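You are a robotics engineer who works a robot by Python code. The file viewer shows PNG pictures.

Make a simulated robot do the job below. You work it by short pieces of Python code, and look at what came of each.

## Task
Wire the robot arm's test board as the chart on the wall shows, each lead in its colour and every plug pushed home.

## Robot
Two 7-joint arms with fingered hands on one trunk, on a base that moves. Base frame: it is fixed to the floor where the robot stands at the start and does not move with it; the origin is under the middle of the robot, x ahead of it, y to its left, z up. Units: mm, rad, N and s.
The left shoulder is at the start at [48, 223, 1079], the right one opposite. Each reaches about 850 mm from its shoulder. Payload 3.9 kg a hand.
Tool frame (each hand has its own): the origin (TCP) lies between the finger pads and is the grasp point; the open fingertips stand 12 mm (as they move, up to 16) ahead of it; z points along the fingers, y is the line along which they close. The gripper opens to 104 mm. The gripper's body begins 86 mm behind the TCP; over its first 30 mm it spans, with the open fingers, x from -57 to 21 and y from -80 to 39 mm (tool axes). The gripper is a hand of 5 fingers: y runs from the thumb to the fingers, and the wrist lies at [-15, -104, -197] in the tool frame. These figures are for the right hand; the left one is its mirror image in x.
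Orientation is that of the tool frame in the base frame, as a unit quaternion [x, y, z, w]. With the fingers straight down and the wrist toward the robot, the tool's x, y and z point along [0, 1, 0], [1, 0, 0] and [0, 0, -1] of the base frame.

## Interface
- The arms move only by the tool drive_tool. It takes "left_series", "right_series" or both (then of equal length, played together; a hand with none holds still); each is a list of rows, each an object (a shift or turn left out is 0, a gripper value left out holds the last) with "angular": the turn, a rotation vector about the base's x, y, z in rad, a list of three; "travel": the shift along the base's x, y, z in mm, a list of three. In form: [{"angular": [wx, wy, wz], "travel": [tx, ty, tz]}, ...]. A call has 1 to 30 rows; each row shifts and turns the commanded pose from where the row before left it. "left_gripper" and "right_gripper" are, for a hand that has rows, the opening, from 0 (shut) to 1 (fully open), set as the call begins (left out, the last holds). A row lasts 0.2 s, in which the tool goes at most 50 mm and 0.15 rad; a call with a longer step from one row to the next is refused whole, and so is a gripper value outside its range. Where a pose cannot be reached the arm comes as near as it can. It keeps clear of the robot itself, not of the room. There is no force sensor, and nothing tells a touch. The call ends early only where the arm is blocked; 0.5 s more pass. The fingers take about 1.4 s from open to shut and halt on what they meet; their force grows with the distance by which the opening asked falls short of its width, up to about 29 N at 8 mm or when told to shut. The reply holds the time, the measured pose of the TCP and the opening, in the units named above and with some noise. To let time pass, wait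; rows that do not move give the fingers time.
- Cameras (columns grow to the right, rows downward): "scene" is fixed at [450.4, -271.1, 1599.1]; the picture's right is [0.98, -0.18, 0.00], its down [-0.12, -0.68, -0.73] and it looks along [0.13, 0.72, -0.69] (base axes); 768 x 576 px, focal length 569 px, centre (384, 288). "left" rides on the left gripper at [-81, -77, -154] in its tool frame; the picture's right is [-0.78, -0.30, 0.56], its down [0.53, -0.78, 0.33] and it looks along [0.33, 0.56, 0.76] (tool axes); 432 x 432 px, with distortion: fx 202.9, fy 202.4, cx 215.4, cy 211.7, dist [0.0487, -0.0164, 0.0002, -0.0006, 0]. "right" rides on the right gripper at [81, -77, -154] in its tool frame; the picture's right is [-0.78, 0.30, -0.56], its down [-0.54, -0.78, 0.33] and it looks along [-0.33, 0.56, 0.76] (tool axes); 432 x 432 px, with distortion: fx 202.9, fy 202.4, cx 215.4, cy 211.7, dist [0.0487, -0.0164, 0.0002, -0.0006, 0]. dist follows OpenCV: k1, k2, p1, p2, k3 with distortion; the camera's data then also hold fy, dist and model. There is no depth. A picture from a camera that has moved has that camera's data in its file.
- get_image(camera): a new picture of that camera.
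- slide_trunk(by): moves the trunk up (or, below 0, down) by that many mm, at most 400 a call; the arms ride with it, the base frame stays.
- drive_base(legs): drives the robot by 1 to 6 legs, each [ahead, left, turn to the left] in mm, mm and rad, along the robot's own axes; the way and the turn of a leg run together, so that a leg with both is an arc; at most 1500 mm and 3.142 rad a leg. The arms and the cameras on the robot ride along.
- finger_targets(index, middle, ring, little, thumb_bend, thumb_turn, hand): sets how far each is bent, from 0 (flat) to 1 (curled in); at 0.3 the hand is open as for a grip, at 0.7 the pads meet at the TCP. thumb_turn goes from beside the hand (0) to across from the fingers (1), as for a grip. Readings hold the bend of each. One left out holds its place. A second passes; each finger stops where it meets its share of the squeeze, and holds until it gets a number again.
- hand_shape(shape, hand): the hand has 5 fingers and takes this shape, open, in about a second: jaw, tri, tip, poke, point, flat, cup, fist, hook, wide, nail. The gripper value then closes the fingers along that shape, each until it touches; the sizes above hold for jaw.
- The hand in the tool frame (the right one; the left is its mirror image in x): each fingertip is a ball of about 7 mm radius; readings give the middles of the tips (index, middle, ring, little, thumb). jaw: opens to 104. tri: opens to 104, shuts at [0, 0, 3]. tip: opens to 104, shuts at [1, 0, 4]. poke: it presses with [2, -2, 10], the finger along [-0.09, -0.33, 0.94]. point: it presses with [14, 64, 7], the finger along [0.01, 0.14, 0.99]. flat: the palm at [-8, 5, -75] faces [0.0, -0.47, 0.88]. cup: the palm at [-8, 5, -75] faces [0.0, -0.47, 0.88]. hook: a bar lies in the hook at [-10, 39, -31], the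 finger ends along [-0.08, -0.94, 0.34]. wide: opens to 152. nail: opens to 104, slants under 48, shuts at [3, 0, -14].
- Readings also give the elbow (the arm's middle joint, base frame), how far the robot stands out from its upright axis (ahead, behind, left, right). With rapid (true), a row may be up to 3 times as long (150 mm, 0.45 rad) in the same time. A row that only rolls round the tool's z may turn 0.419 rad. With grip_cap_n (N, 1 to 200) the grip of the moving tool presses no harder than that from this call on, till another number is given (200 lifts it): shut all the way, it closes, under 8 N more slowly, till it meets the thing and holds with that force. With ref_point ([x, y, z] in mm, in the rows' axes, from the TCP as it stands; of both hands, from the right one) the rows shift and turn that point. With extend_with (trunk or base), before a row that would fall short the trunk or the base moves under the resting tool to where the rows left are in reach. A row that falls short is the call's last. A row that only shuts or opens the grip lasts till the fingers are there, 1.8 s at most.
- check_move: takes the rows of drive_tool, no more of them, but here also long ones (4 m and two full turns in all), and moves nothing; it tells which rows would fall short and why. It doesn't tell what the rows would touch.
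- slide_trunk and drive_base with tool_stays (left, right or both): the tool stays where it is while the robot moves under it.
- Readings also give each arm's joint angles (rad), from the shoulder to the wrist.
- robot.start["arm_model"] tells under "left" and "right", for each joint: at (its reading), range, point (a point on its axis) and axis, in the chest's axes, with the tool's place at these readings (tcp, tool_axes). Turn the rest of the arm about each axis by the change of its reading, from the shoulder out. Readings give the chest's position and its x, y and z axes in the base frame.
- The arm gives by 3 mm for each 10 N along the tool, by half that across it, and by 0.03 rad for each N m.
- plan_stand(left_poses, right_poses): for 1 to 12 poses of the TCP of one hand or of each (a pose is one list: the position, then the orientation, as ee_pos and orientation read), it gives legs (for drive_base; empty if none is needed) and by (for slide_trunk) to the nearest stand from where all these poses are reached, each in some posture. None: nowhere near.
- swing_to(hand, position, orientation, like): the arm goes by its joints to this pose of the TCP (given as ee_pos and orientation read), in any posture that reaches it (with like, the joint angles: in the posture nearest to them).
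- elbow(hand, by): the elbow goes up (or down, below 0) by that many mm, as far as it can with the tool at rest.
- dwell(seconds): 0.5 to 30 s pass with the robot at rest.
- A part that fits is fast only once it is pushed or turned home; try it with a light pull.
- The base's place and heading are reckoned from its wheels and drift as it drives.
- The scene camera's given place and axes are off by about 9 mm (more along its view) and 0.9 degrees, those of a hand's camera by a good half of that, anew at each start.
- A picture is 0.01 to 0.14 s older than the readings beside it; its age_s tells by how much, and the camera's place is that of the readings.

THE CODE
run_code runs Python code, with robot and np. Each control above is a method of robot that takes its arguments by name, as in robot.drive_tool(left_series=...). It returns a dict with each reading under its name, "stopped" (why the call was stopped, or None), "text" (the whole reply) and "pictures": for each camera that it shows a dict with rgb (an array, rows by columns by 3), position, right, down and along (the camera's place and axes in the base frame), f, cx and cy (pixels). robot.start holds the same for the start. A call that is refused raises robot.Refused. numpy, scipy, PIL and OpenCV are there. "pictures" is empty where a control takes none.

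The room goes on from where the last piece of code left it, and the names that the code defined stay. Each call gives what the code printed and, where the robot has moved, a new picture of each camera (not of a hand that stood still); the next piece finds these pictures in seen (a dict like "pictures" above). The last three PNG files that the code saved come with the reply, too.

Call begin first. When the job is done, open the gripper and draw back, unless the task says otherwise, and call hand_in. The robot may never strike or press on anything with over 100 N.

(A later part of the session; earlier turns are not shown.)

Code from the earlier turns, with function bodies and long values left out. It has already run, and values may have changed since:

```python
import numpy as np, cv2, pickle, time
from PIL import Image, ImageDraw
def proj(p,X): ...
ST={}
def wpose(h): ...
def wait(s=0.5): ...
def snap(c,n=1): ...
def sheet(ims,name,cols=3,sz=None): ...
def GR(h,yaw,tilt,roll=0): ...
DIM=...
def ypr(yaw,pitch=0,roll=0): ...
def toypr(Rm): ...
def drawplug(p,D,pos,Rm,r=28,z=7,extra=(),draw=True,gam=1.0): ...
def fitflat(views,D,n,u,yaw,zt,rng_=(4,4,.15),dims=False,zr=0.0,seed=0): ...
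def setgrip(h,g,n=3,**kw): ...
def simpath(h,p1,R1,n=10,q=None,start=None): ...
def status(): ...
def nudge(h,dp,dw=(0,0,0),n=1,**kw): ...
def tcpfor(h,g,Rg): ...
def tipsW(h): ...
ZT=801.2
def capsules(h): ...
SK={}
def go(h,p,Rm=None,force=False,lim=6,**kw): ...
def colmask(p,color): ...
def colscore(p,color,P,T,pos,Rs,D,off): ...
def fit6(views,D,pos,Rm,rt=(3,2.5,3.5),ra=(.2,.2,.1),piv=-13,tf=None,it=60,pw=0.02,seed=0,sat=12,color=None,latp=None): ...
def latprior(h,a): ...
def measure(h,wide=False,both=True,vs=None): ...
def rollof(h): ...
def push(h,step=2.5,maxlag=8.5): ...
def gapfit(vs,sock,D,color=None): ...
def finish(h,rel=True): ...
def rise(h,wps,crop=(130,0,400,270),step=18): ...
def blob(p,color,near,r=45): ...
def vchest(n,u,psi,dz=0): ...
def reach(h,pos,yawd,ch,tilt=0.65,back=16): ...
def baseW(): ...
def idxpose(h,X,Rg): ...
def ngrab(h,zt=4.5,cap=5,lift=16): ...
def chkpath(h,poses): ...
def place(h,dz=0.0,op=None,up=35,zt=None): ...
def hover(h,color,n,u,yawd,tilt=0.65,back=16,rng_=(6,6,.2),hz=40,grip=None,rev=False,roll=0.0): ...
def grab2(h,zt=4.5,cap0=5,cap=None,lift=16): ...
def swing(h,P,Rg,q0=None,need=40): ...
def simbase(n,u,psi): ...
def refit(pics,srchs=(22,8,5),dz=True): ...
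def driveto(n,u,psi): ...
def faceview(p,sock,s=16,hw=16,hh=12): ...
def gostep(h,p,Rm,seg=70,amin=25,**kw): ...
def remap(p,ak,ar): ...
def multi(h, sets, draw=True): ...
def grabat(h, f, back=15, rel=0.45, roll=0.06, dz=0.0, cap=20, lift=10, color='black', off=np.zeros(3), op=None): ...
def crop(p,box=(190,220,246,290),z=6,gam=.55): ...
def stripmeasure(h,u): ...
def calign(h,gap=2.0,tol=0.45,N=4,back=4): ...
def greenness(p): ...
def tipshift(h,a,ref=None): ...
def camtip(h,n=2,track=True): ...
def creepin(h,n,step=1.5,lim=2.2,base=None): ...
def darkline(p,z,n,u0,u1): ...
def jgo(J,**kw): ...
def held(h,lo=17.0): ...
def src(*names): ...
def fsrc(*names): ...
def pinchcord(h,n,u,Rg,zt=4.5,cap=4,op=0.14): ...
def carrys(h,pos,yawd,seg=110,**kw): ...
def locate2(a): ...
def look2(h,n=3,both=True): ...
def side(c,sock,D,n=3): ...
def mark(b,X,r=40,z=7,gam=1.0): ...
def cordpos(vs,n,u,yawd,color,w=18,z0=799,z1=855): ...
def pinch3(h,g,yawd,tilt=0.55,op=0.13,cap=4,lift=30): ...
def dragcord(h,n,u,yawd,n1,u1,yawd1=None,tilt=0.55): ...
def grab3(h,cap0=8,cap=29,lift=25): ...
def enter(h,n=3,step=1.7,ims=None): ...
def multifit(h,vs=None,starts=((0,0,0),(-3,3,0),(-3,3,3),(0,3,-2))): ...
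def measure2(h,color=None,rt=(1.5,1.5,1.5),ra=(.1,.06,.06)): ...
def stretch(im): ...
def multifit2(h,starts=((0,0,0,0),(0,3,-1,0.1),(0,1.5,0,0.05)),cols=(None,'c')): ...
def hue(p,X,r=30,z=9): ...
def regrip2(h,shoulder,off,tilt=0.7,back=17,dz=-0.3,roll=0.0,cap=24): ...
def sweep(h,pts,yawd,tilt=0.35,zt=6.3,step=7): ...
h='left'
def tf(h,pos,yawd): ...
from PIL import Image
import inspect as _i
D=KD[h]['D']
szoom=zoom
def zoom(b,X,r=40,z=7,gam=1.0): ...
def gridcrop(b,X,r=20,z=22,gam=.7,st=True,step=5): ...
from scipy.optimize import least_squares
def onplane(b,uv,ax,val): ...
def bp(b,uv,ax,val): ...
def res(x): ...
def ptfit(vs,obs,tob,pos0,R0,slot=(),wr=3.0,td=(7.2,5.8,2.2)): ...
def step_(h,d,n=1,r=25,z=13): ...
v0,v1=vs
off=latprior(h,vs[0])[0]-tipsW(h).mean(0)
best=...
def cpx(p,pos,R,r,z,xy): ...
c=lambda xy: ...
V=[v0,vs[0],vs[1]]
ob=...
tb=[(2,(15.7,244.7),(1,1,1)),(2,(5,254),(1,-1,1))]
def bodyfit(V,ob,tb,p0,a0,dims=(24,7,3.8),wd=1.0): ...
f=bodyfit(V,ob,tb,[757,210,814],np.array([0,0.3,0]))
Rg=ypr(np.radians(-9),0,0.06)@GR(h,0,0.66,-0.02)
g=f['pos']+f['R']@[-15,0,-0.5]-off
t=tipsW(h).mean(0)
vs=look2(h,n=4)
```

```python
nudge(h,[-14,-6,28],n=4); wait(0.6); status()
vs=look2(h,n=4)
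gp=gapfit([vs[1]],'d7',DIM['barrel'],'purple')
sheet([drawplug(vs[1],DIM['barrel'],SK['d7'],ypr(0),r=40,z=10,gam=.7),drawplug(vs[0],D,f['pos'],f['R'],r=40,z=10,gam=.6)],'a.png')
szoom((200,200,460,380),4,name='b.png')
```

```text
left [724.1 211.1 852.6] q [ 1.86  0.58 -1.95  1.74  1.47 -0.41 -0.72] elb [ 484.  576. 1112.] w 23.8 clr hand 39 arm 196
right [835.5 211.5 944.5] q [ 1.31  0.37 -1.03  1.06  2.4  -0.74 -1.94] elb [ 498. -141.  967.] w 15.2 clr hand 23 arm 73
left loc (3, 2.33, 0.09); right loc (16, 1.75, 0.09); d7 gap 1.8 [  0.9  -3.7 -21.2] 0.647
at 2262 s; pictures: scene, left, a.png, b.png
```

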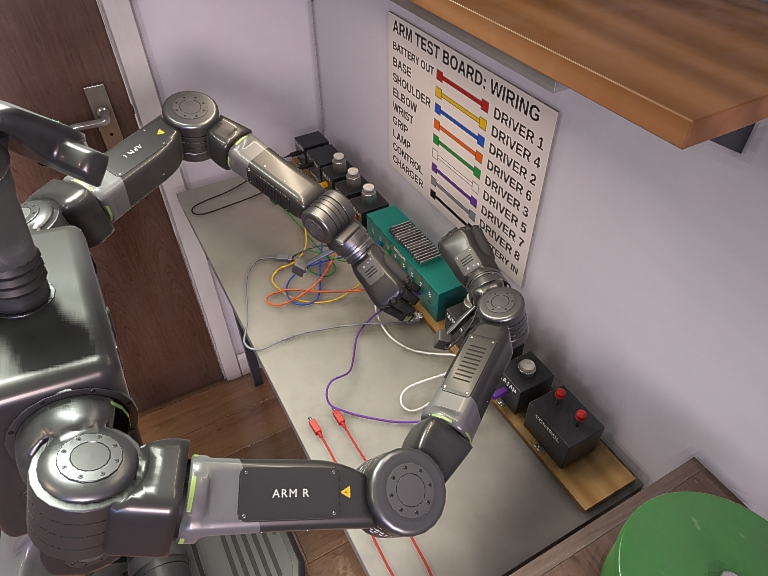

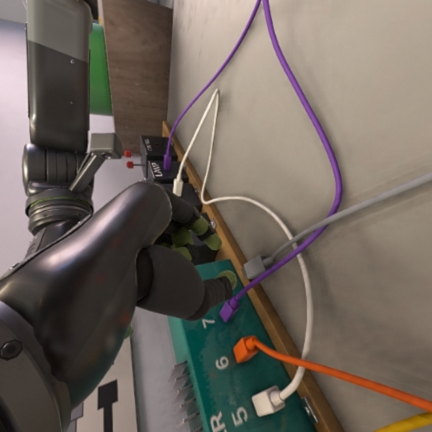

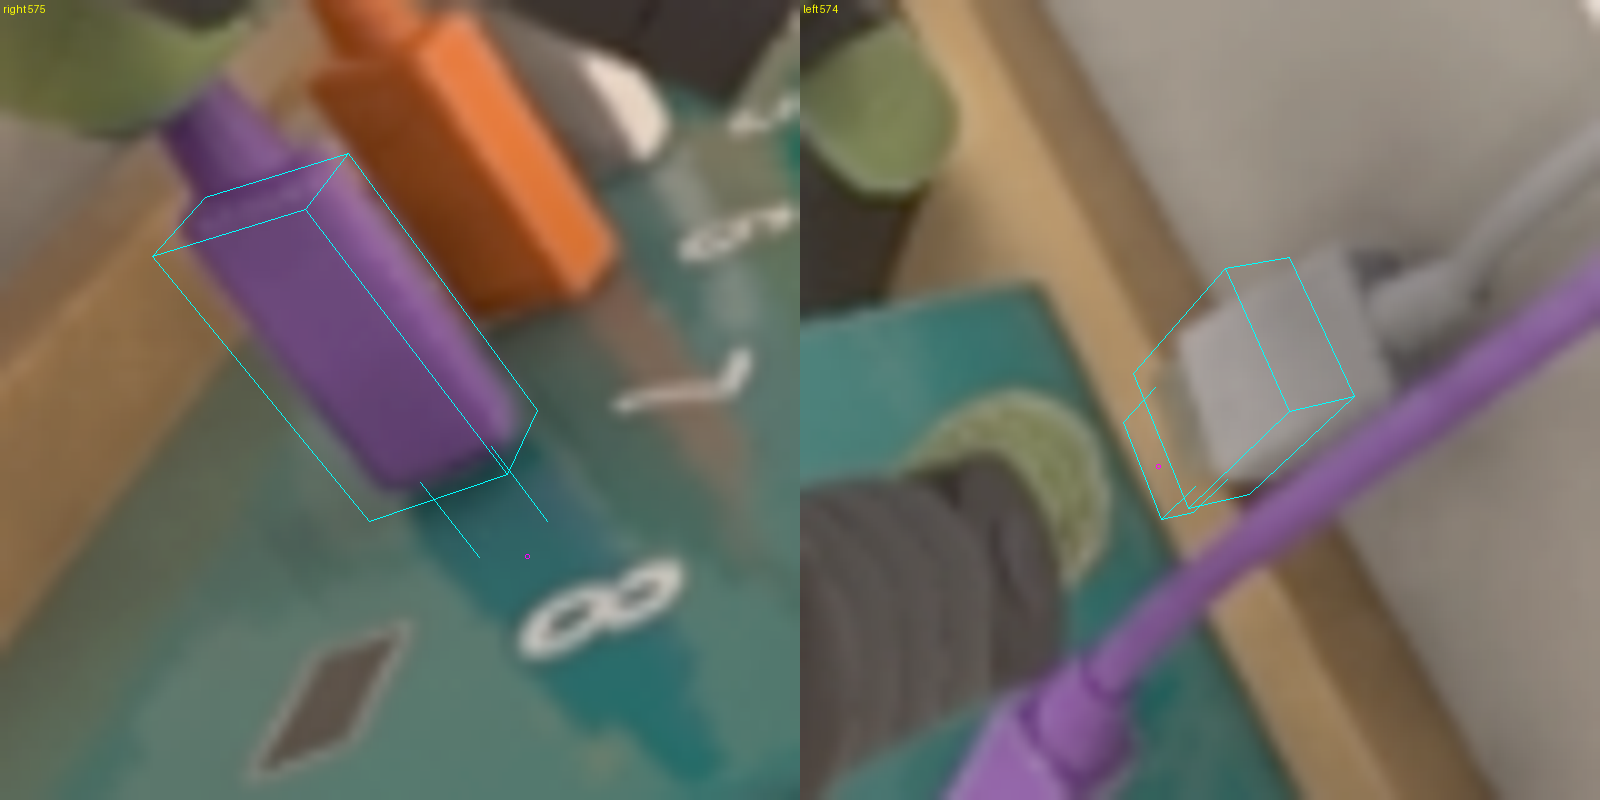

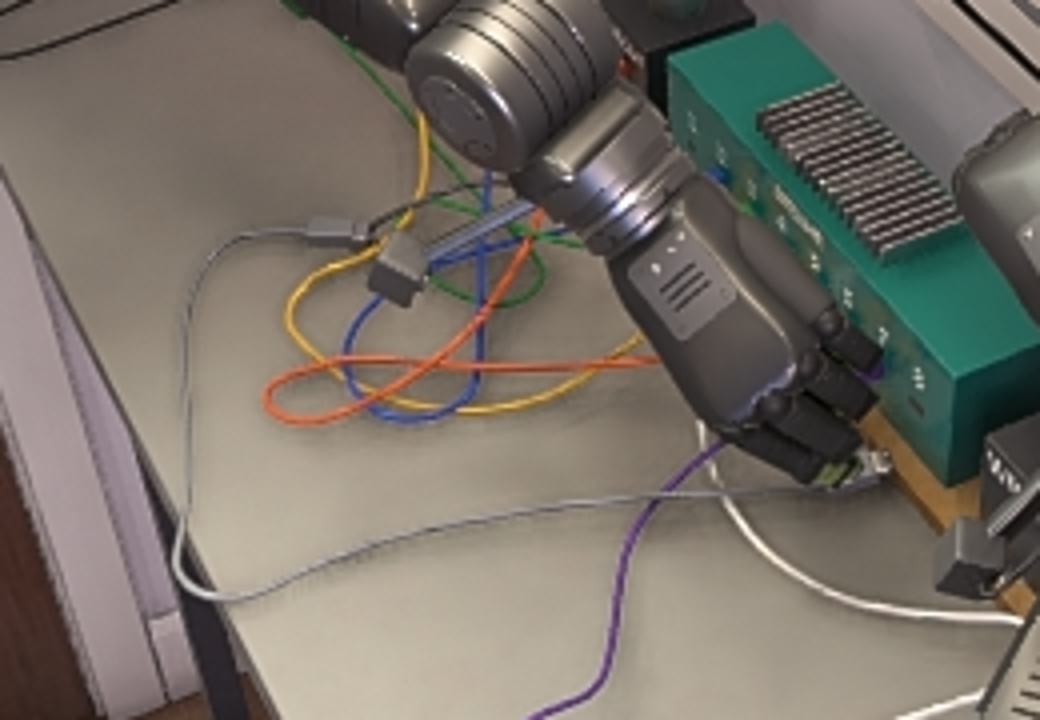

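```python
fsrc('capsules')
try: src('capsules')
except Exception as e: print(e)
cp=capsules(h); print(len(cp), cp[:2])
Rp=ypr(np.radians(-9),np.radians(22),0)
best=None
for pt in (15,25):
    f_=fit6(vs,D,np.array([754,214,814.5]),ypr(np.radians(-9),np.radians(pt),0),rt=(2,2,1.5),ra=(.15,.15,.15),piv=3,pw=0.005)
    print(f_['pos'].round(1),np.degrees(toypr(f_['R'])).round(1),f_['score'])
    if best is None or f_['score']>best['score']: best=f_
f=best
sheet([drawplug(p,D,f['pos'],f['R'],r=32,z=10,gam=.6) for p in vs],'a.png')
```

```text
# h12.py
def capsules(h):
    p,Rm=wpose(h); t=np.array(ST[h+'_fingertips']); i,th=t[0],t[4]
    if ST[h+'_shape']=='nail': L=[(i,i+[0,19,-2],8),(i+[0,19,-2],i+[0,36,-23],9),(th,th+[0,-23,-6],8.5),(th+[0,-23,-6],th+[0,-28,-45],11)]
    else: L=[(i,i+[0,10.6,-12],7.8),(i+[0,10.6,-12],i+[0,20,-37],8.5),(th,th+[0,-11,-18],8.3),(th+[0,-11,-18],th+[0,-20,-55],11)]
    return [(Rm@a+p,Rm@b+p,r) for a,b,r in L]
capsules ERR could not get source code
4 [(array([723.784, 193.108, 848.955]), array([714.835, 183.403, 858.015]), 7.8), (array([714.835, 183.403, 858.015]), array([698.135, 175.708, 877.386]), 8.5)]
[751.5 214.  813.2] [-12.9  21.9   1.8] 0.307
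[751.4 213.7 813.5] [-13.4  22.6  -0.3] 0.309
at 2262 s; pictures: a.png
```

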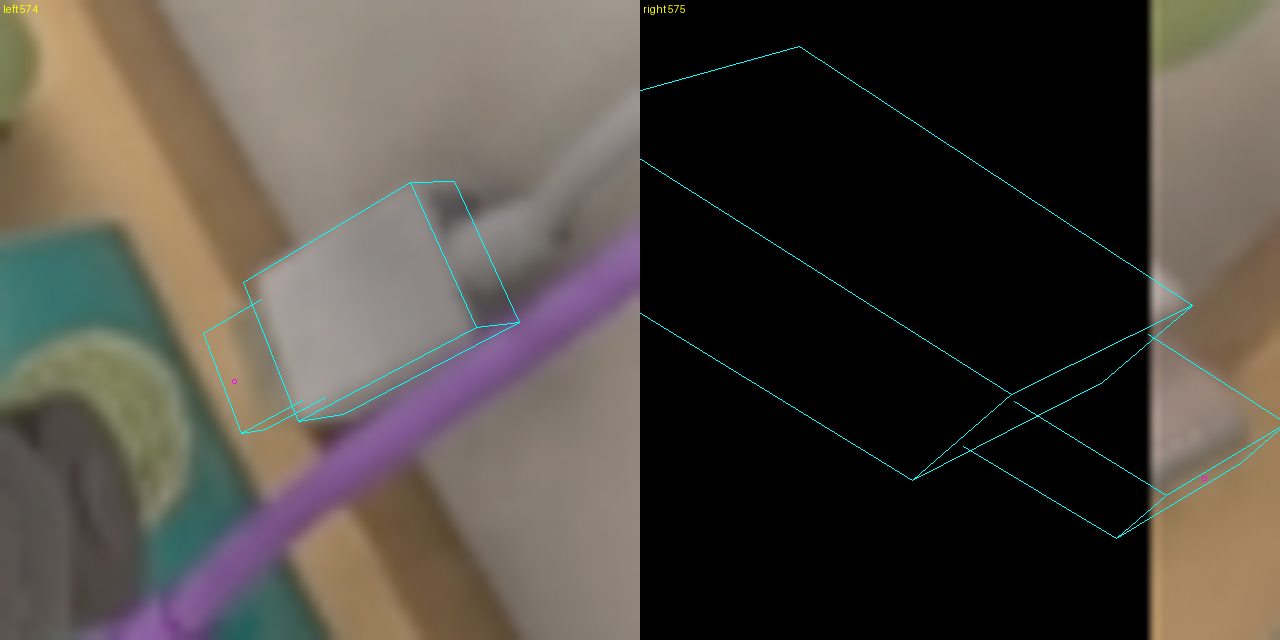

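```python
def segd(a,b,c,d):
    A=a+(b-a)*np.linspace(0,1,12)[:,None]; B=c+(d-c)*np.linspace(0,1,12)[:,None]; return np.linalg.norm(A[:,None]-B[None],axis=2).min()
def capsat(h,p,Rm):
    p0,R0=wpose(h); return [(Rm@R0.T@(a-p0)+p,Rm@R0.T@(b-p0)+p,r) for a,b,r in capsules(h)]
PUR=[(np.array([770,241.7,846.3]),np.array([746,241.7,846.3]),7),(np.array([746,241.7,846.3]),np.array([737,241.7,846.]),3.5),(np.array([737,241.7,846.]),np.array([722,241,842.]),2),(np.array([722,241,842.]),np.array([700,237,830.]),2)]
def purc(p,Rm): 
    cs=capsat(h,p,Rm)[2:]; return [round(min(segd(a,b,c,d)-r-r2 for a,b,r in cs),1) for c,d,r2 in PUR]
g=f['pos']+f['R']@[-12,0,0]; g[2]=max(g[2],809.5); print(g)
for yw,tl,rl in [(-13,.66,0),(-13,.8,0),(-5,.8,.08),(0,.8,.12),(0,.85,.15),(5,.8,.15)]:
    Rg=GR(h,np.radians(yw),tl,rl); s_=simpath(h,tcpfor(h,g,Rg),Rg,n=2); d=ypr(np.radians(yw))@np.array([-.85,0,.53])
    print(yw,tl,rl,[purc(tcpfor(h,g+d*k,Rg),Rg) for k in (0,10,20)],s_['hand'],s_['pair'],s_['err'])
print('before',purc(tcpfor(h,np.array([740,211,830.]),GR(h,np.radians(-9),.66,.04)),GR(h,np.radians(-9),.66,.04)))
```

```text
[740.648 216.292 809.5  ]
-13 0.66 0 [[np.float64(5.3), np.float64(3.6), np.float64(1.5), np.float64(2.1)], [np.float64(8.2), np.float64(5.7), np.float64(0.7), np.float64(0.7)], [np.float64(12.7), np.float64(8.7), np.float64(0.4), np.float64(-0.1)]] 11 66 0.001
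-13 0.8 0 [[np.float64(8.9), np.float64(7.5), np.float64(3.4), np.float64(3.4)], [np.float64(10.8), np.float64(8.6), np.float64(2.6), np.float64(2.2)], [np.float64(15.1), np.float64(11.2), np.float64(2.2), np.float64(0.9)]] 8 71 0.001
-5 0.8 0.08 [[np.float64(9.3), np.float64(6.9), np.float64(-1.4), np.float64(-2.4)], [np.float64(12.2), np.float64(8.6), np.float64(-1.1), np.float64(-3.4)], [np.float64(16.9), np.float64(12.7), np.float64(0.3), np.float64(-4.4)]] 6 69 0.001
0 0.8 0.12 [[np.float64(10.0), np.float64(7.1), np.float64(-3.3), np.float64(-5.6)], [np.float64(13.5), np.float64(9.3), np.float64(-2.0), np.float64(-6.7)], [np.float64(18.1), np.float64(14.2), np.float64(0.6), np.float64(-7.3)]] 5 67 0.0
0 0.85 0.15 [[np.float64(10.3), np.float64(7.7), np.float64(-2.8), np.float64(-6.0)], [np.float64(13.9), np.float64(9.7), np.float64(-1.7), np.float64(-7.1)], [np.float64(17.9), np.float64(14.5), np.float64(1.0), np.float64(-7.5)]] 3 69 0.0
5 0.8 0.15 [[np.float64(11.0), np.float64(8.0), np.float64(-3.6), np.float64(-8.5)], [np.float64(15.0), np.float64(10.6), np.float64(-1.8), np.float64(-9.6)], [np.float64(19.3), np.float64(15.8), np.float64(2.0), np.float64(-9.2)]] 4 66 0.0
before [np.float64(-5.1), np.float64(-10.6), np.float64(-12.1), np.float64(-1.6)]
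at 2262 s; pictures: none, as the robot has not moved
```

```python
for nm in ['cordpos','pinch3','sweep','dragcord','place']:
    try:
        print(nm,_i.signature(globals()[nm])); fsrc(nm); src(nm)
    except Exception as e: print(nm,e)
```

```text
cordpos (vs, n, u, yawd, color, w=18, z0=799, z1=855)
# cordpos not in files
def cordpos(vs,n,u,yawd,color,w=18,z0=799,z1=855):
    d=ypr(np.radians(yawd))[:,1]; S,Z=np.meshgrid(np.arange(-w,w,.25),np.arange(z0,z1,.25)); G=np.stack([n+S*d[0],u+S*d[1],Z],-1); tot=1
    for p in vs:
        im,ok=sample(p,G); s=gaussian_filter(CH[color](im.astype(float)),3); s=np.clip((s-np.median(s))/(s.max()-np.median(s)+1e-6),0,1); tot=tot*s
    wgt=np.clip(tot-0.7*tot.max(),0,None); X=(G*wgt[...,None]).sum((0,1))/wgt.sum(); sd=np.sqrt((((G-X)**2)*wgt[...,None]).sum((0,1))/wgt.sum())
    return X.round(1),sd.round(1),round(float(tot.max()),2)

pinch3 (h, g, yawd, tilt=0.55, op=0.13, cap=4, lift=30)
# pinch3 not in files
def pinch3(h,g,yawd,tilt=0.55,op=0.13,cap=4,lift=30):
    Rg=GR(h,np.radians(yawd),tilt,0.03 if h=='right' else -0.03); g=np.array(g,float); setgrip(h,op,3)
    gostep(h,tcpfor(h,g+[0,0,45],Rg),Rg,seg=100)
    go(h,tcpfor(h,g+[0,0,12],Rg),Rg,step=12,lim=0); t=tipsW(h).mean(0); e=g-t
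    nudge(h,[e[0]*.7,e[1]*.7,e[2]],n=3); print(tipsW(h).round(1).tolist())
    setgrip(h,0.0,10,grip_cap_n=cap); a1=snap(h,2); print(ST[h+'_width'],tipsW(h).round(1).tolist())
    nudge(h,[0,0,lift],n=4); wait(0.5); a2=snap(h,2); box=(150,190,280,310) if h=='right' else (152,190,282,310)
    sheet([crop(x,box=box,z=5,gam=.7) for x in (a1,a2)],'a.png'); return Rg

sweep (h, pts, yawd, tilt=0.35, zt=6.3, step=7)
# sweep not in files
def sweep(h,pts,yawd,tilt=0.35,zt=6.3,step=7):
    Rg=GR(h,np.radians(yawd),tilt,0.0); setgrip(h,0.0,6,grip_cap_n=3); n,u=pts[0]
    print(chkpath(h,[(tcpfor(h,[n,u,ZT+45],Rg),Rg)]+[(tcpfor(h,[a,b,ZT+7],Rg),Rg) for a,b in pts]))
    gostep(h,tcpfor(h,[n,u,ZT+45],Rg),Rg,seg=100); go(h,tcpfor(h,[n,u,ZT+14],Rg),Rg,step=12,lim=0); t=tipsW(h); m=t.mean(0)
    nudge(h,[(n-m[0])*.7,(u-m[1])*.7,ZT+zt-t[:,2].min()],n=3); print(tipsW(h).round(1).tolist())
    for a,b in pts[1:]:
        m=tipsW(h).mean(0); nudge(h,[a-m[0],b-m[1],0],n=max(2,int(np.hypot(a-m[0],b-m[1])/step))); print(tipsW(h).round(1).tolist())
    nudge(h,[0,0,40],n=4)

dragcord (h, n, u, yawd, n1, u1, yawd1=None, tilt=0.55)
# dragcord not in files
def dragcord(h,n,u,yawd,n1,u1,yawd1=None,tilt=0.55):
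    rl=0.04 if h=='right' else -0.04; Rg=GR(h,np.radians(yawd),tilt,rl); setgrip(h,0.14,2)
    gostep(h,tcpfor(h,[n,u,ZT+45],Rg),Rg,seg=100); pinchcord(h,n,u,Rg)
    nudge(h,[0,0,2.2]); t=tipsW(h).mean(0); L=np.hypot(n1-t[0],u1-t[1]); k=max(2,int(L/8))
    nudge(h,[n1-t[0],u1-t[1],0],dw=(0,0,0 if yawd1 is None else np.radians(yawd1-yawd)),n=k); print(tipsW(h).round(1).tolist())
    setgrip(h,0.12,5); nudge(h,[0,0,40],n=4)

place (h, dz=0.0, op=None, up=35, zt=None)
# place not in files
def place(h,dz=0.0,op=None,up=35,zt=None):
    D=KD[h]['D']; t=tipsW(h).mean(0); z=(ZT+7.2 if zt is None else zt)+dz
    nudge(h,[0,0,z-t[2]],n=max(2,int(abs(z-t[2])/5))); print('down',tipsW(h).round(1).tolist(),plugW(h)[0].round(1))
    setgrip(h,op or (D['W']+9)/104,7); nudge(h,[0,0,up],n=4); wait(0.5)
at 2262 s; pictures: none, as the robot has not moved
```

```python
s=snap('scene',3); locate2(s) if False else None
def polyd(P,x):
    P=np.array(P,float); a,b=P[:-1],P[1:]; t=np.clip(((x-a)*(b-a)).sum(1)/((b-a)**2).sum(1),0,1); q=a+t[:,None]*(b-a); i=np.argmin(np.linalg.norm(q-x,axis=1)); d=(b-a)[i]; d=d/np.linalg.norm(d); return d[0]*(x-q[i])[1]-d[1]*(x-q[i])[0]
def tri(views,polys,n,u0,z0=812):
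    o=least_squares(lambda x:[polyd(P,proj(v,np.array([n,*x]))) for v,P in zip(views,polys)],[u0,z0],diff_step=1e-3); return np.r_[n,o.x].round(1)
Ps=(np.array([(860,485),(760,492),(660,496),(560,506),(460,523),(380,546),(300,580)])/4+200-.5)
Pl=[(272,259),(285,246),(300,236),(325,222),(360,206),(400,189),(432,177)]
for n in (710,690,670,650,630,610): print('grey',tri([s,vs[0]],[Ps,Pl],n,230))
Ps2=(np.array([(720,445),(680,478),(650,510),(625,560),(615,630),(598,685),(540,715)])/4+200-.5)
Pl2=[(237,299),(262,277),(295,254),(320,232),(335,208),(338,175),(325,135),(300,95)]
for n in (700,680,660,640): print('purple',tri([s,vs[0]],[Ps2,Pl2],n,230))
im=Image.fromarray(vs[0]['rgb'].astype(np.uint8)).crop((200,120,432,350)).resize((928,920),Image.BICUBIC); d=ImageDraw.Draw(im)
for P in (Pl,Pl2):
    for x,y in P: d.ellipse([(x-200+.5)*4-2,(y-120+.5)*4-2,(x-200+.5)*4+2,(y-120+.5)*4+2],fill=(255,255,0))
im.save('a.png')
```

```text
grey [710.  226.  805.4]
grey [690.  230.8 809.8]
grey [670.  237.4 813.1]
grey [650.  244.9 815.4]
grey [630.  253.  815.2]
grey [610.  261.9 814.3]
purple [700.  246.4 838.9]
purple [680.  247.5 826.9]
purple [660.  247.2 815.9]
purple [640.  241.1 804.9]
at 2262 s; pictures: a.png
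```

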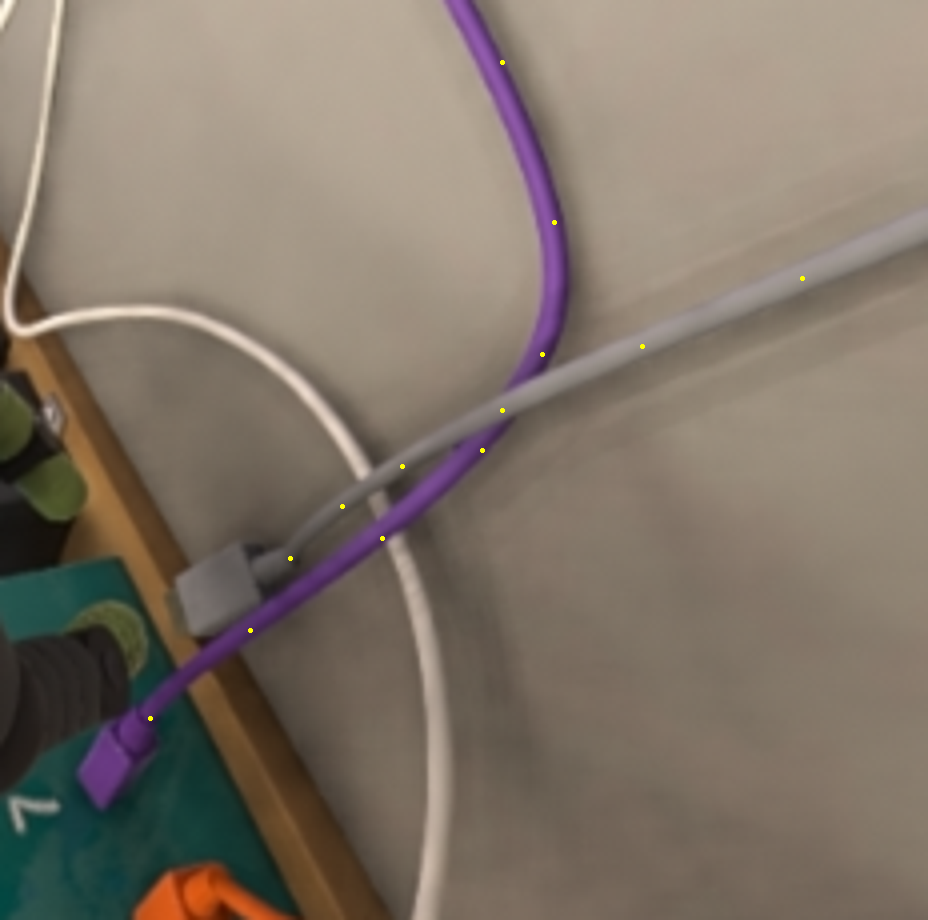

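```python
nudge(h,[-30,0,25],n=4)
gc=np.array([620,257.5,814.5])-off*[0,1,0]
Rg=GR(h,np.radians(-22),0.55,-0.03)
print(simpath(h,tcpfor(h,gc+[0,0,40],Rg),Rg))
go(h,tcpfor(h,gc+[0,0,30],Rg),Rg,step=14); wait(0.5)
a=snap(h,2); 
im=Image.fromarray(a['rgb'].astype(np.uint8)).resize((1296,1296),Image.BICUBIC); d=ImageDraw.Draw(im)
for X in [(670,237.4,813.1),(650,244.9,815.4),(630,253,815.2),(610,261.9,814.3)]:
    x,y=(proj(a,np.array(X))+.5)*3; d.ellipse([x-3,y-3,x+3,y+3],fill=(255,255,0))
im.crop((400,400,1296,1100)).save('a.png')
```

```text
{'hand': 58, 'tips': 46, 'arm': 142, 'pair': 77, 'err': 0.0, 'q': array([ 1.808,  0.88 , -1.866,  2.   ,  1.915, -0.547, -1.264])}
at 2265 s; pictures: scene, left, a.png
```

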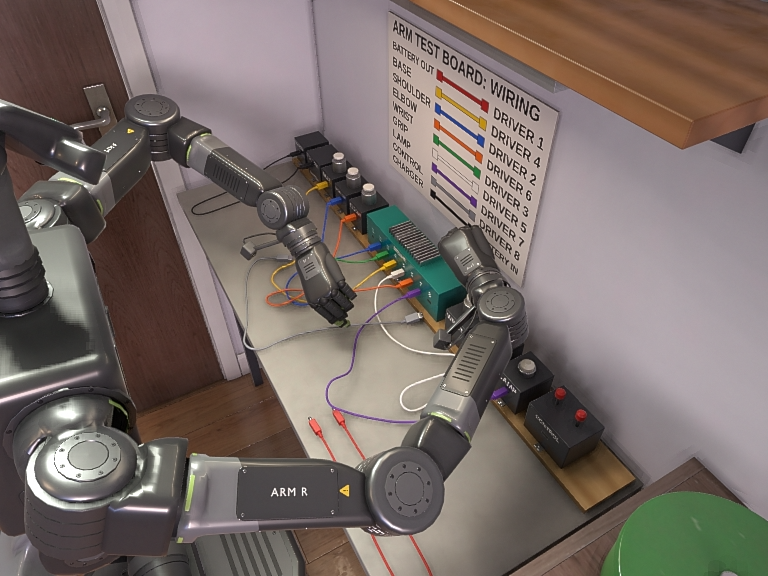

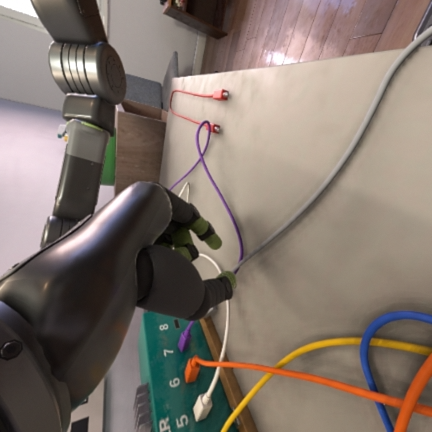

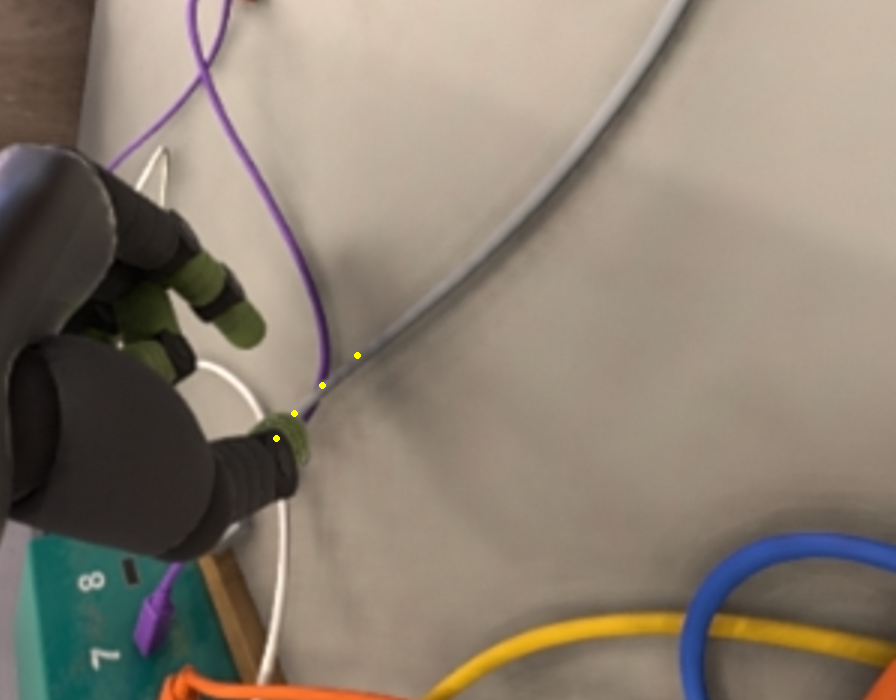

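```python
gc=np.array([622,257.5,811.5]); setgrip(h,0.13,3)
go(h,tcpfor(h,gc+[0,0,12],Rg),Rg,step=10,lim=0); t=tipsW(h).mean(0); e=gc-t
nudge(h,[e[0]*.7,e[1]*.7,e[2]],n=3); print(tipsW(h).round(1).tolist())
setgrip(h,0.0,10,grip_cap_n=4); a1=snap(h,2); print(ST[h+'_width'],tipsW(h).round(1).tolist())
nudge(h,[0,0,15],n=4); wait(0.5); a2=snap(h,2)
sheet([crop(x,box=(152,190,282,310),z=5,gam=.7) for x in (a1,a2)],'a.png')
```

```text
[[616.8, 244.1, 810.7], [626.9, 272.0, 811.7]]
0.0 [[618.6, 253.6, 811.2], [623.7, 263.3, 811.1]]
at 2272 s; pictures: scene, left, a.png
```

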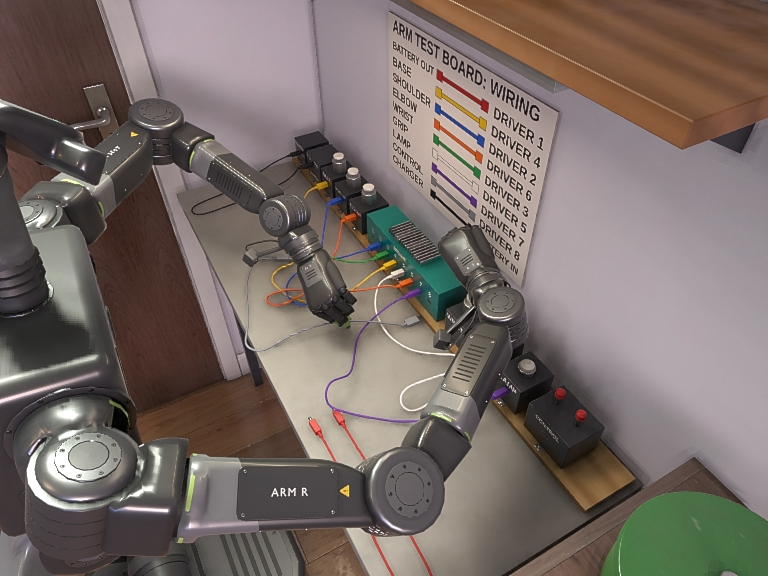

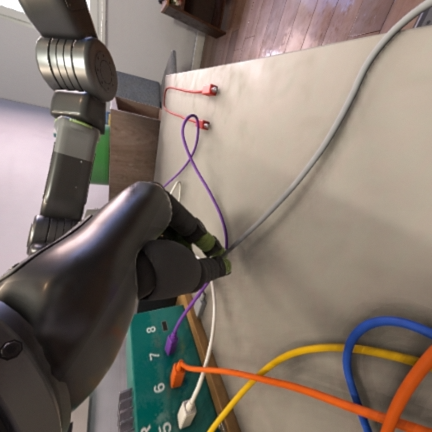

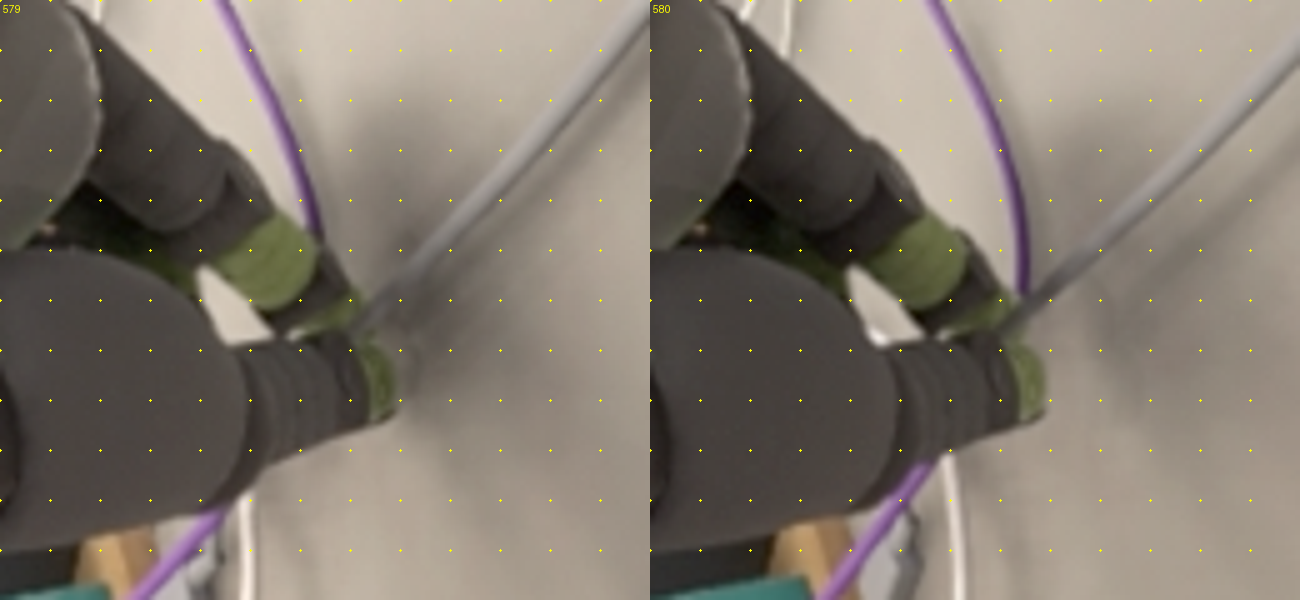

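```python
Rg2=GR(h,np.radians(-15),0.55,-0.03)
go(h,tcpfor(h,np.array([615,190,836.]),Rg2),Rg2,step=8); wait(0.5)
i1=szoom((300,270,470,400),5)
Rg2=GR(h,np.radians(-10),0.55,-0.03)
go(h,tcpfor(h,np.array([615,150,836.]),Rg2),Rg2,step=8); wait(0.5)
i2=szoom((300,270,470,400),5); sheet([i1,i2],'a.png')
```

```text
at 2277 s; pictures: scene, left, a.png
```

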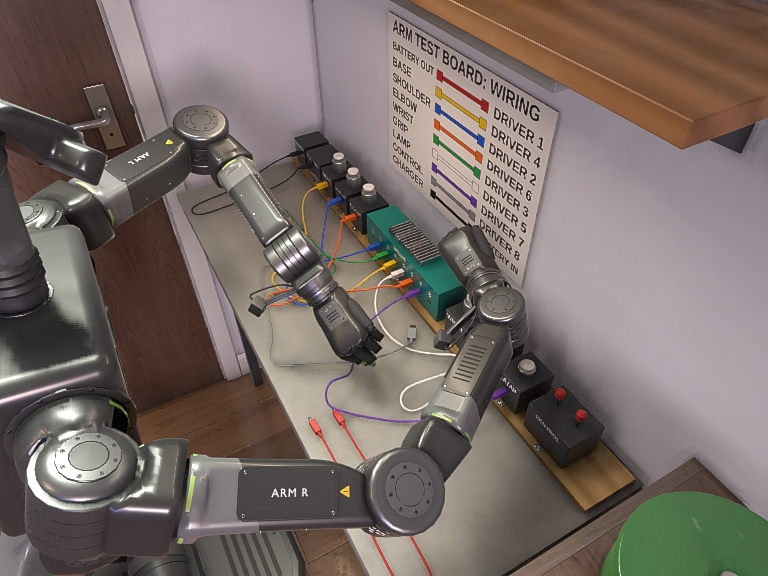

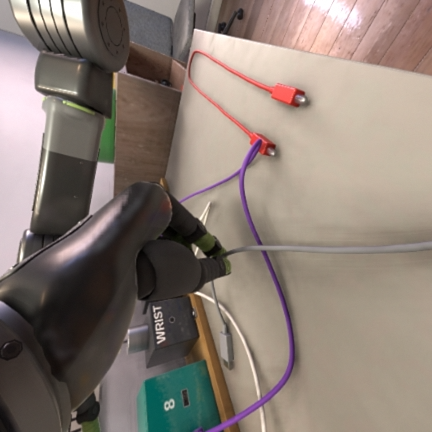

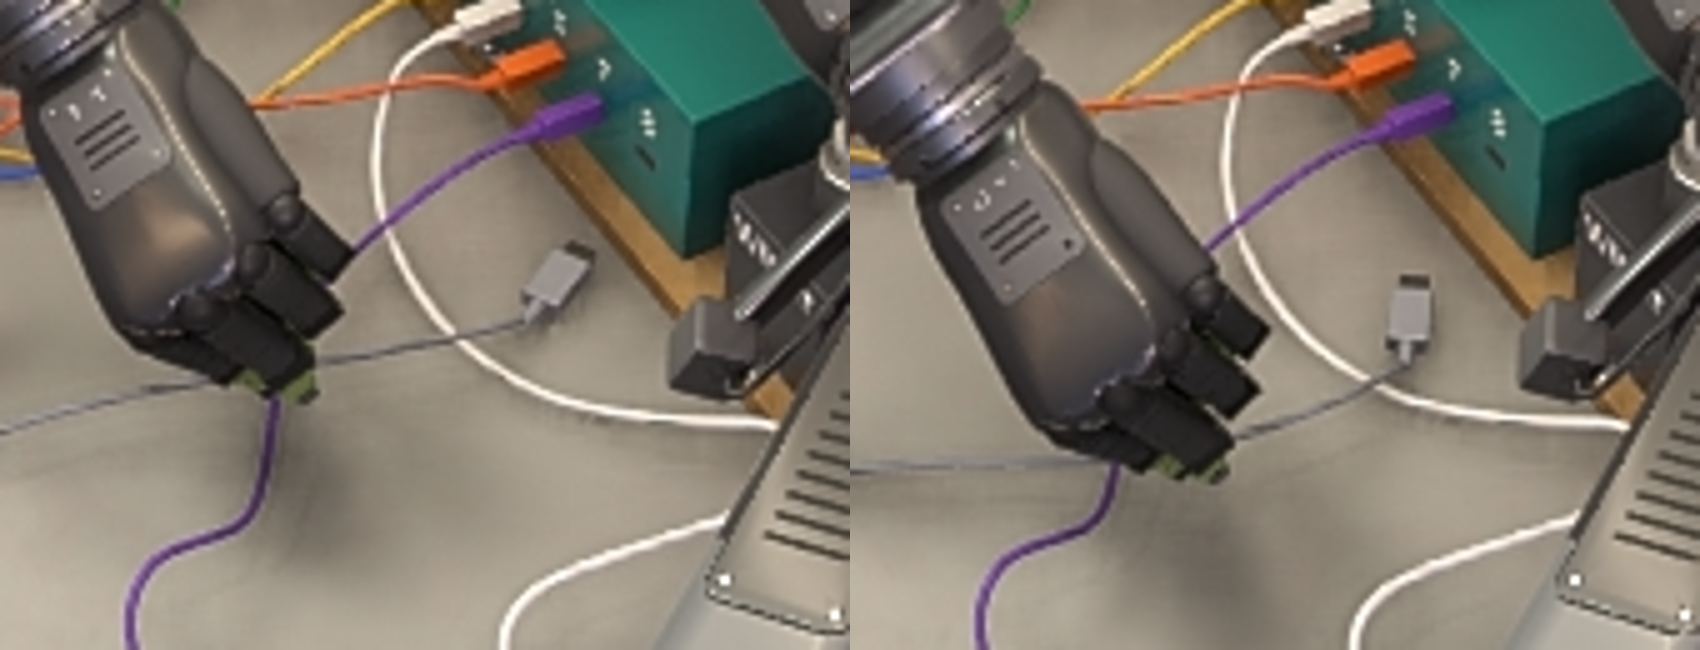

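```python
Rg2=GR(h,np.radians(-5),0.55,-0.03)
go(h,tcpfor(h,np.array([617,200,836.]),Rg2),Rg2,step=8); wait(0.5)
i1=szoom((300,270,470,400),5)
go(h,tcpfor(h,np.array([617,235,836.]),Rg2),Rg2,step=8); wait(0.5)
i2=szoom((300,270,470,400),5); sheet([i1,i2],'a.png')
```

```text
at 2282 s; pictures: scene, left, a.png
```

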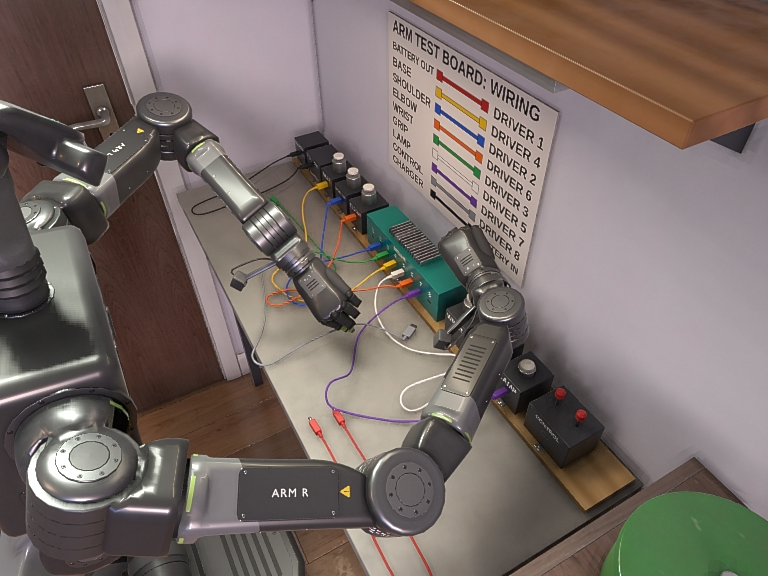

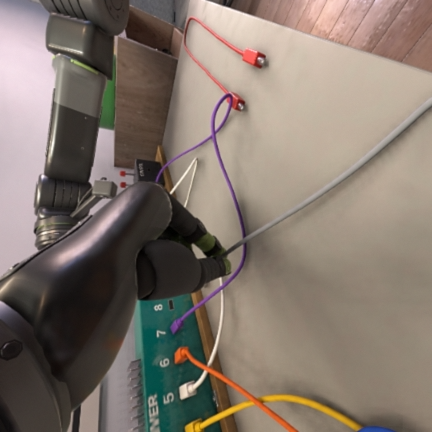

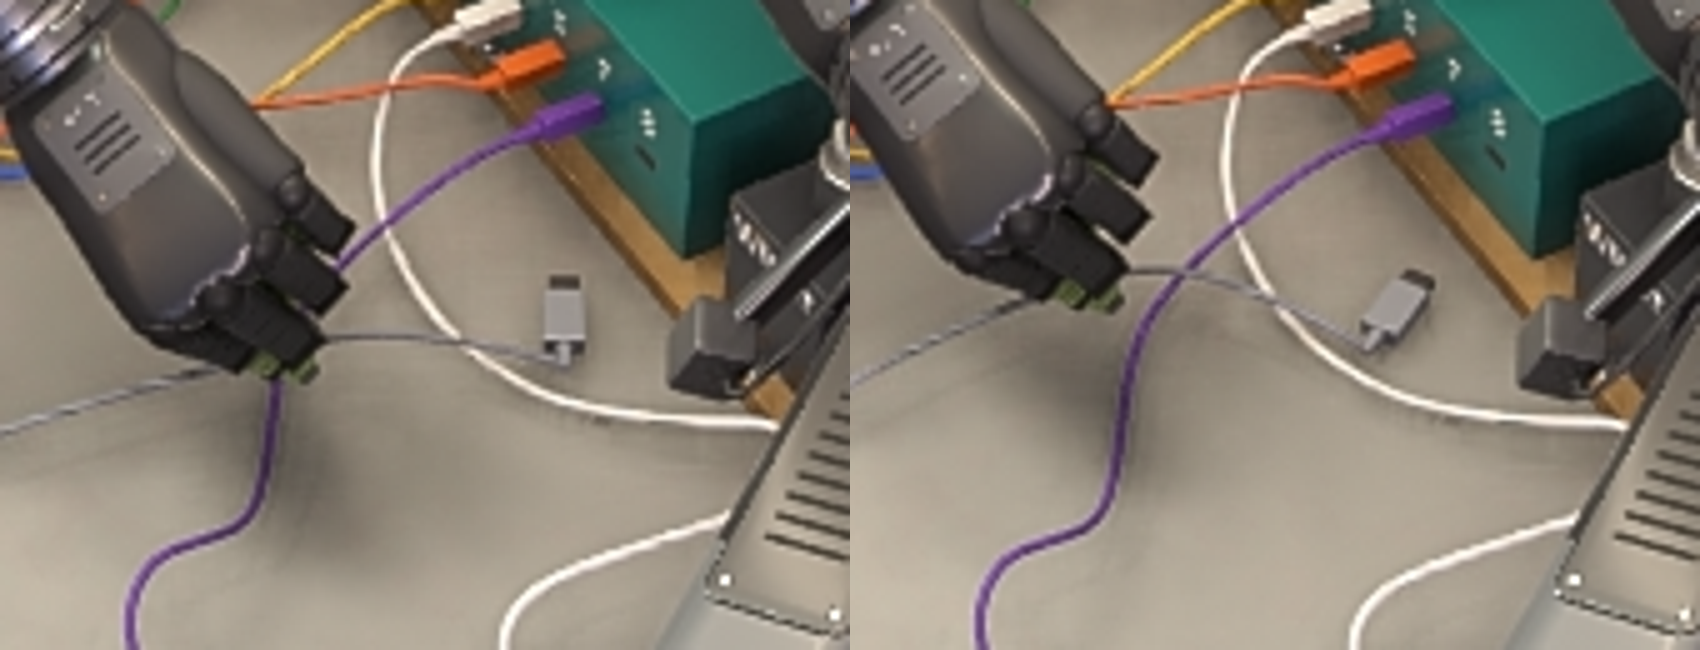

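```python
nudge(h,[0,0,-17],n=3); setgrip(h,0.13,6); nudge(h,[0,0,45],n=4); wait(0.5)
s=snap('scene',3); f=fitflat([s],D,722,195,np.radians(30),ZT,(12,12,.4)); print(f['pos'].round(1),np.degrees(f['yaw']),f['score'])
i0=drawplug(s,D,f['pos'],f['R'],r=30,z=8,gam=.7)
Rg=GR(h,f['yaw'],0.5,-0.04); g=f['pos']+f['R']@[-14,0,0]; print(simpath(h,tcpfor(h,g+[0,0,40],Rg),Rg)); print(simpath(h,tcpfor(h,g+[0,0,5],Rg),Rg))
sheet([i0],'a.png')
```

```text
[730.6 199.7 805. ] 34.177252166547746 0.2291243225093419
{'hand': 22, 'tips': 36, 'arm': 178, 'pair': 34, 'err': 0.0, 'q': array([ 1.706,  0.425, -1.748,  1.805,  0.74 , -1.002,  0.55 ])}
{'hand': 15, 'tips': 1, 'arm': 155, 'pair': 50, 'err': 0.0, 'q': array([ 1.615,  0.419, -1.747,  1.779,  0.647, -0.986,  0.562])}
at 2286 s; pictures: scene, left, a.png
```

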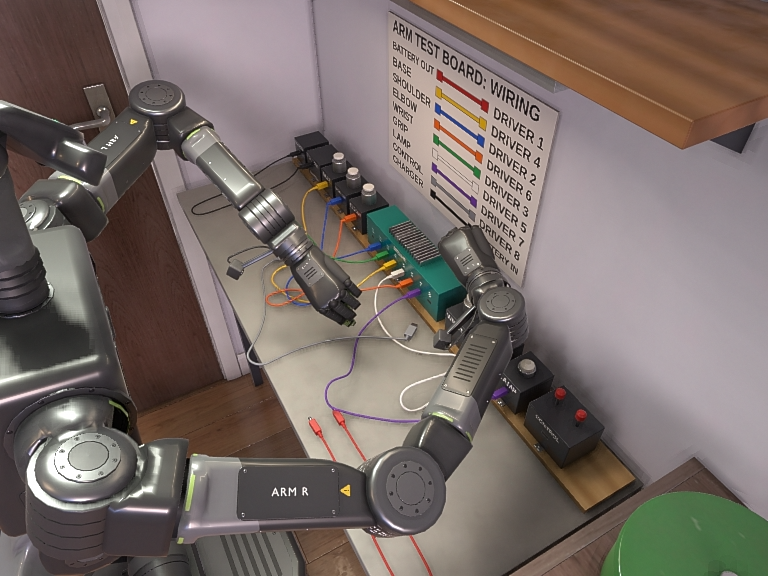

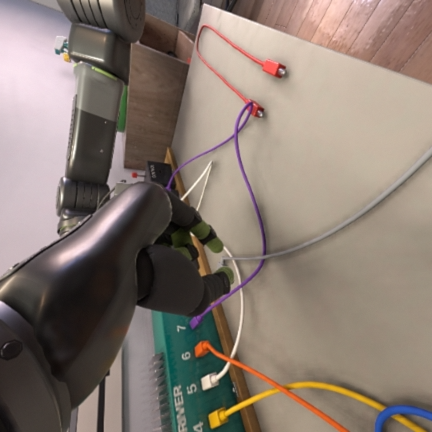

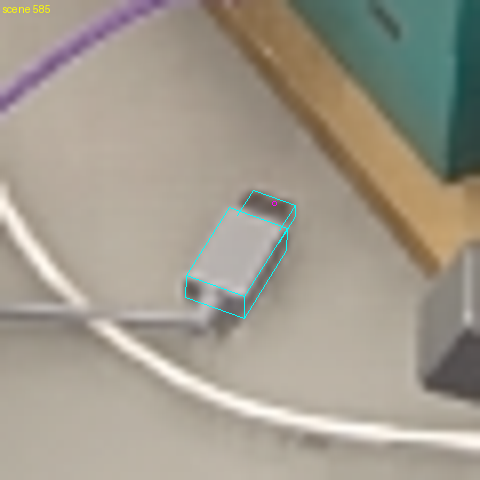

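```python
nudge(h,[30,-20,20],n=3)
im=hover(h,'grey',730.6,199.7,34,tilt=0.52,back=13,grip=(D['W']+8)/104,roll=-0.04); im.save('a.png'); status()
```

```text
seen [731.3 201.4 805.1] 34.7 score 0.20
left [719.9 191.3 850.5] q [ 1.73  0.42 -1.77  1.8   0.74 -1.    0.56] elb [ 511.  524. 1082.] w 23.8 clr hand 23 arm 192
right [835.9 211.9 945. ] q [ 1.31  0.38 -1.05  1.06  2.43 -0.74 -1.96] elb [ 497. -134.  970.] w 15.2 clr hand 23 arm 72
at 2291 s; pictures: scene, left, a.png
```

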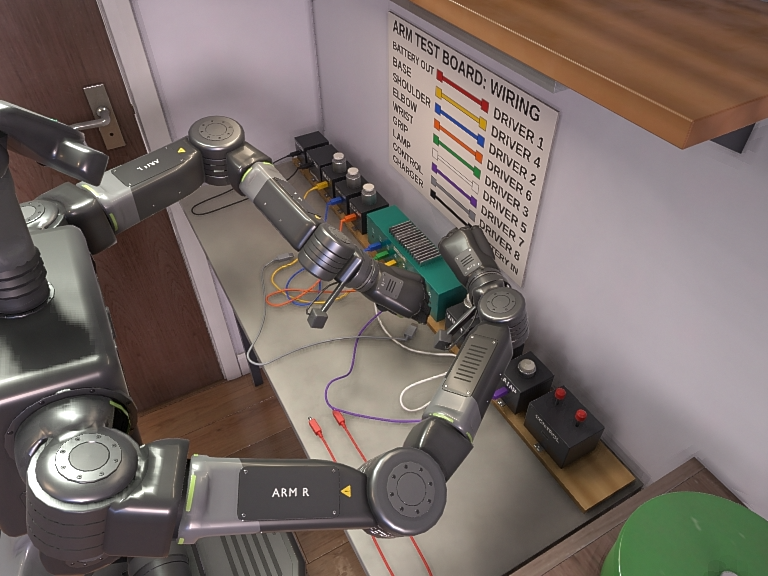

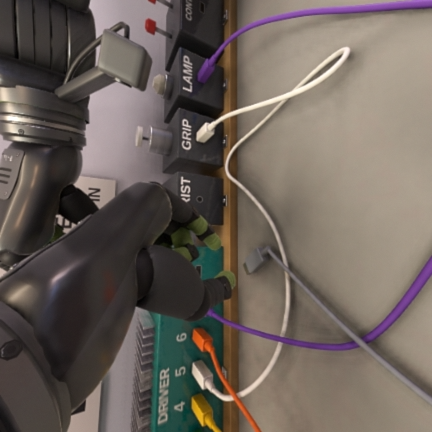

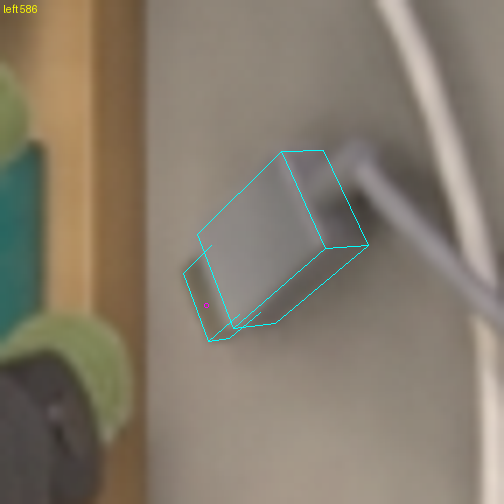

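```python
ims=grab2(h,zt=4.5,cap0=5,lift=16)
print(held(h,15)); status(); sheet(ims,'a.png')
```

```text
z [[810.9, 810.4], [810.4, 809.8], [809.7, 809.5], [809.7, 810.2]] tips [[731.1, 177.5, 809.7], [710.8, 209.7, 810.2]] want [720.6 194.  805.1]
closed 9.7 [[729.9, 182.2, 809.7], [716.1, 204.8, 811.0]]
lifted 0.1 [-1.1, 5.6, 4.2] [-0.1, -5.9, 2.1]
Traceback (most recent call last):
  File "code343", line 2, in <module>
    print(held(h,15)); status(); sheet(ims,'a.png')
          ~~~~^^^^^^
  File "code184", line 3, in held
    if np.linalg.norm(d)<lo or abs(d[0])>9: raise Halt('grip %s'%t[[0,4]].tolist())
                                            ^^^^^^^^^^^^^^^^^^^^^^^^^^^^^^^^^^^^^^^
Halt: grip [[-1.1, 5.6, 4.2], [-0.1, -5.9, 2.1]]
at 2298 s; pictures: scene, left
```

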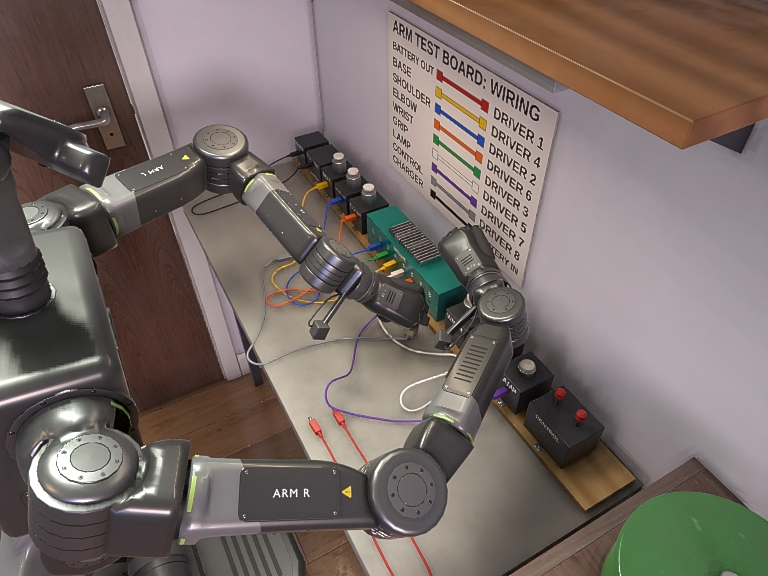

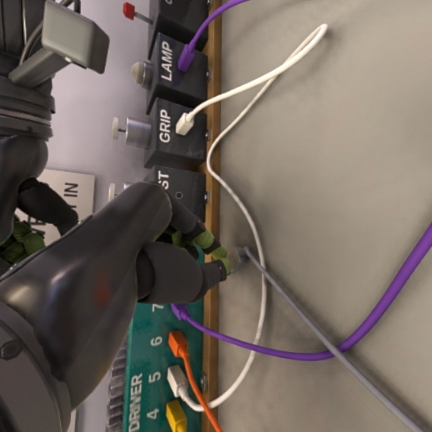

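```python
nudge(h,[-4,0,20],n=3)
im=hover(h,'grey',731.3,201.4,34.7,tilt=0.62,back=14,grip=(D['W']+8)/104,roll=-0.07); 
ims=grab2(h,zt=3.0,cap0=5,lift=0); sheet([im]+ims,'a.png'); print(ST[h+'_fingertips'])
```

```text
seen [730.1 198.6 805. ] 31.9 score 0.17
z [[812.5, 810.4], [811.5, 809.9], [810.3, 808.5], [810.7, 810.2], [810.3, 809.6]] tips [[729.6, 173.8, 810.3], [710.9, 206.6, 809.6]] want [718.2 191.2 805. ]
closed 8.3 [[724.8, 181.5, 808.4], [713.2, 204.3, 810.0]]
[[-0.6, 10.5, 4.6], [8.5, -3.6, -57.6], [25.1, -6.8, -62.8], [35.7, -6.2, -68.4], [3.2, -14.7, 2.8]]
at 2309 s; pictures: scene, left, a.png
```

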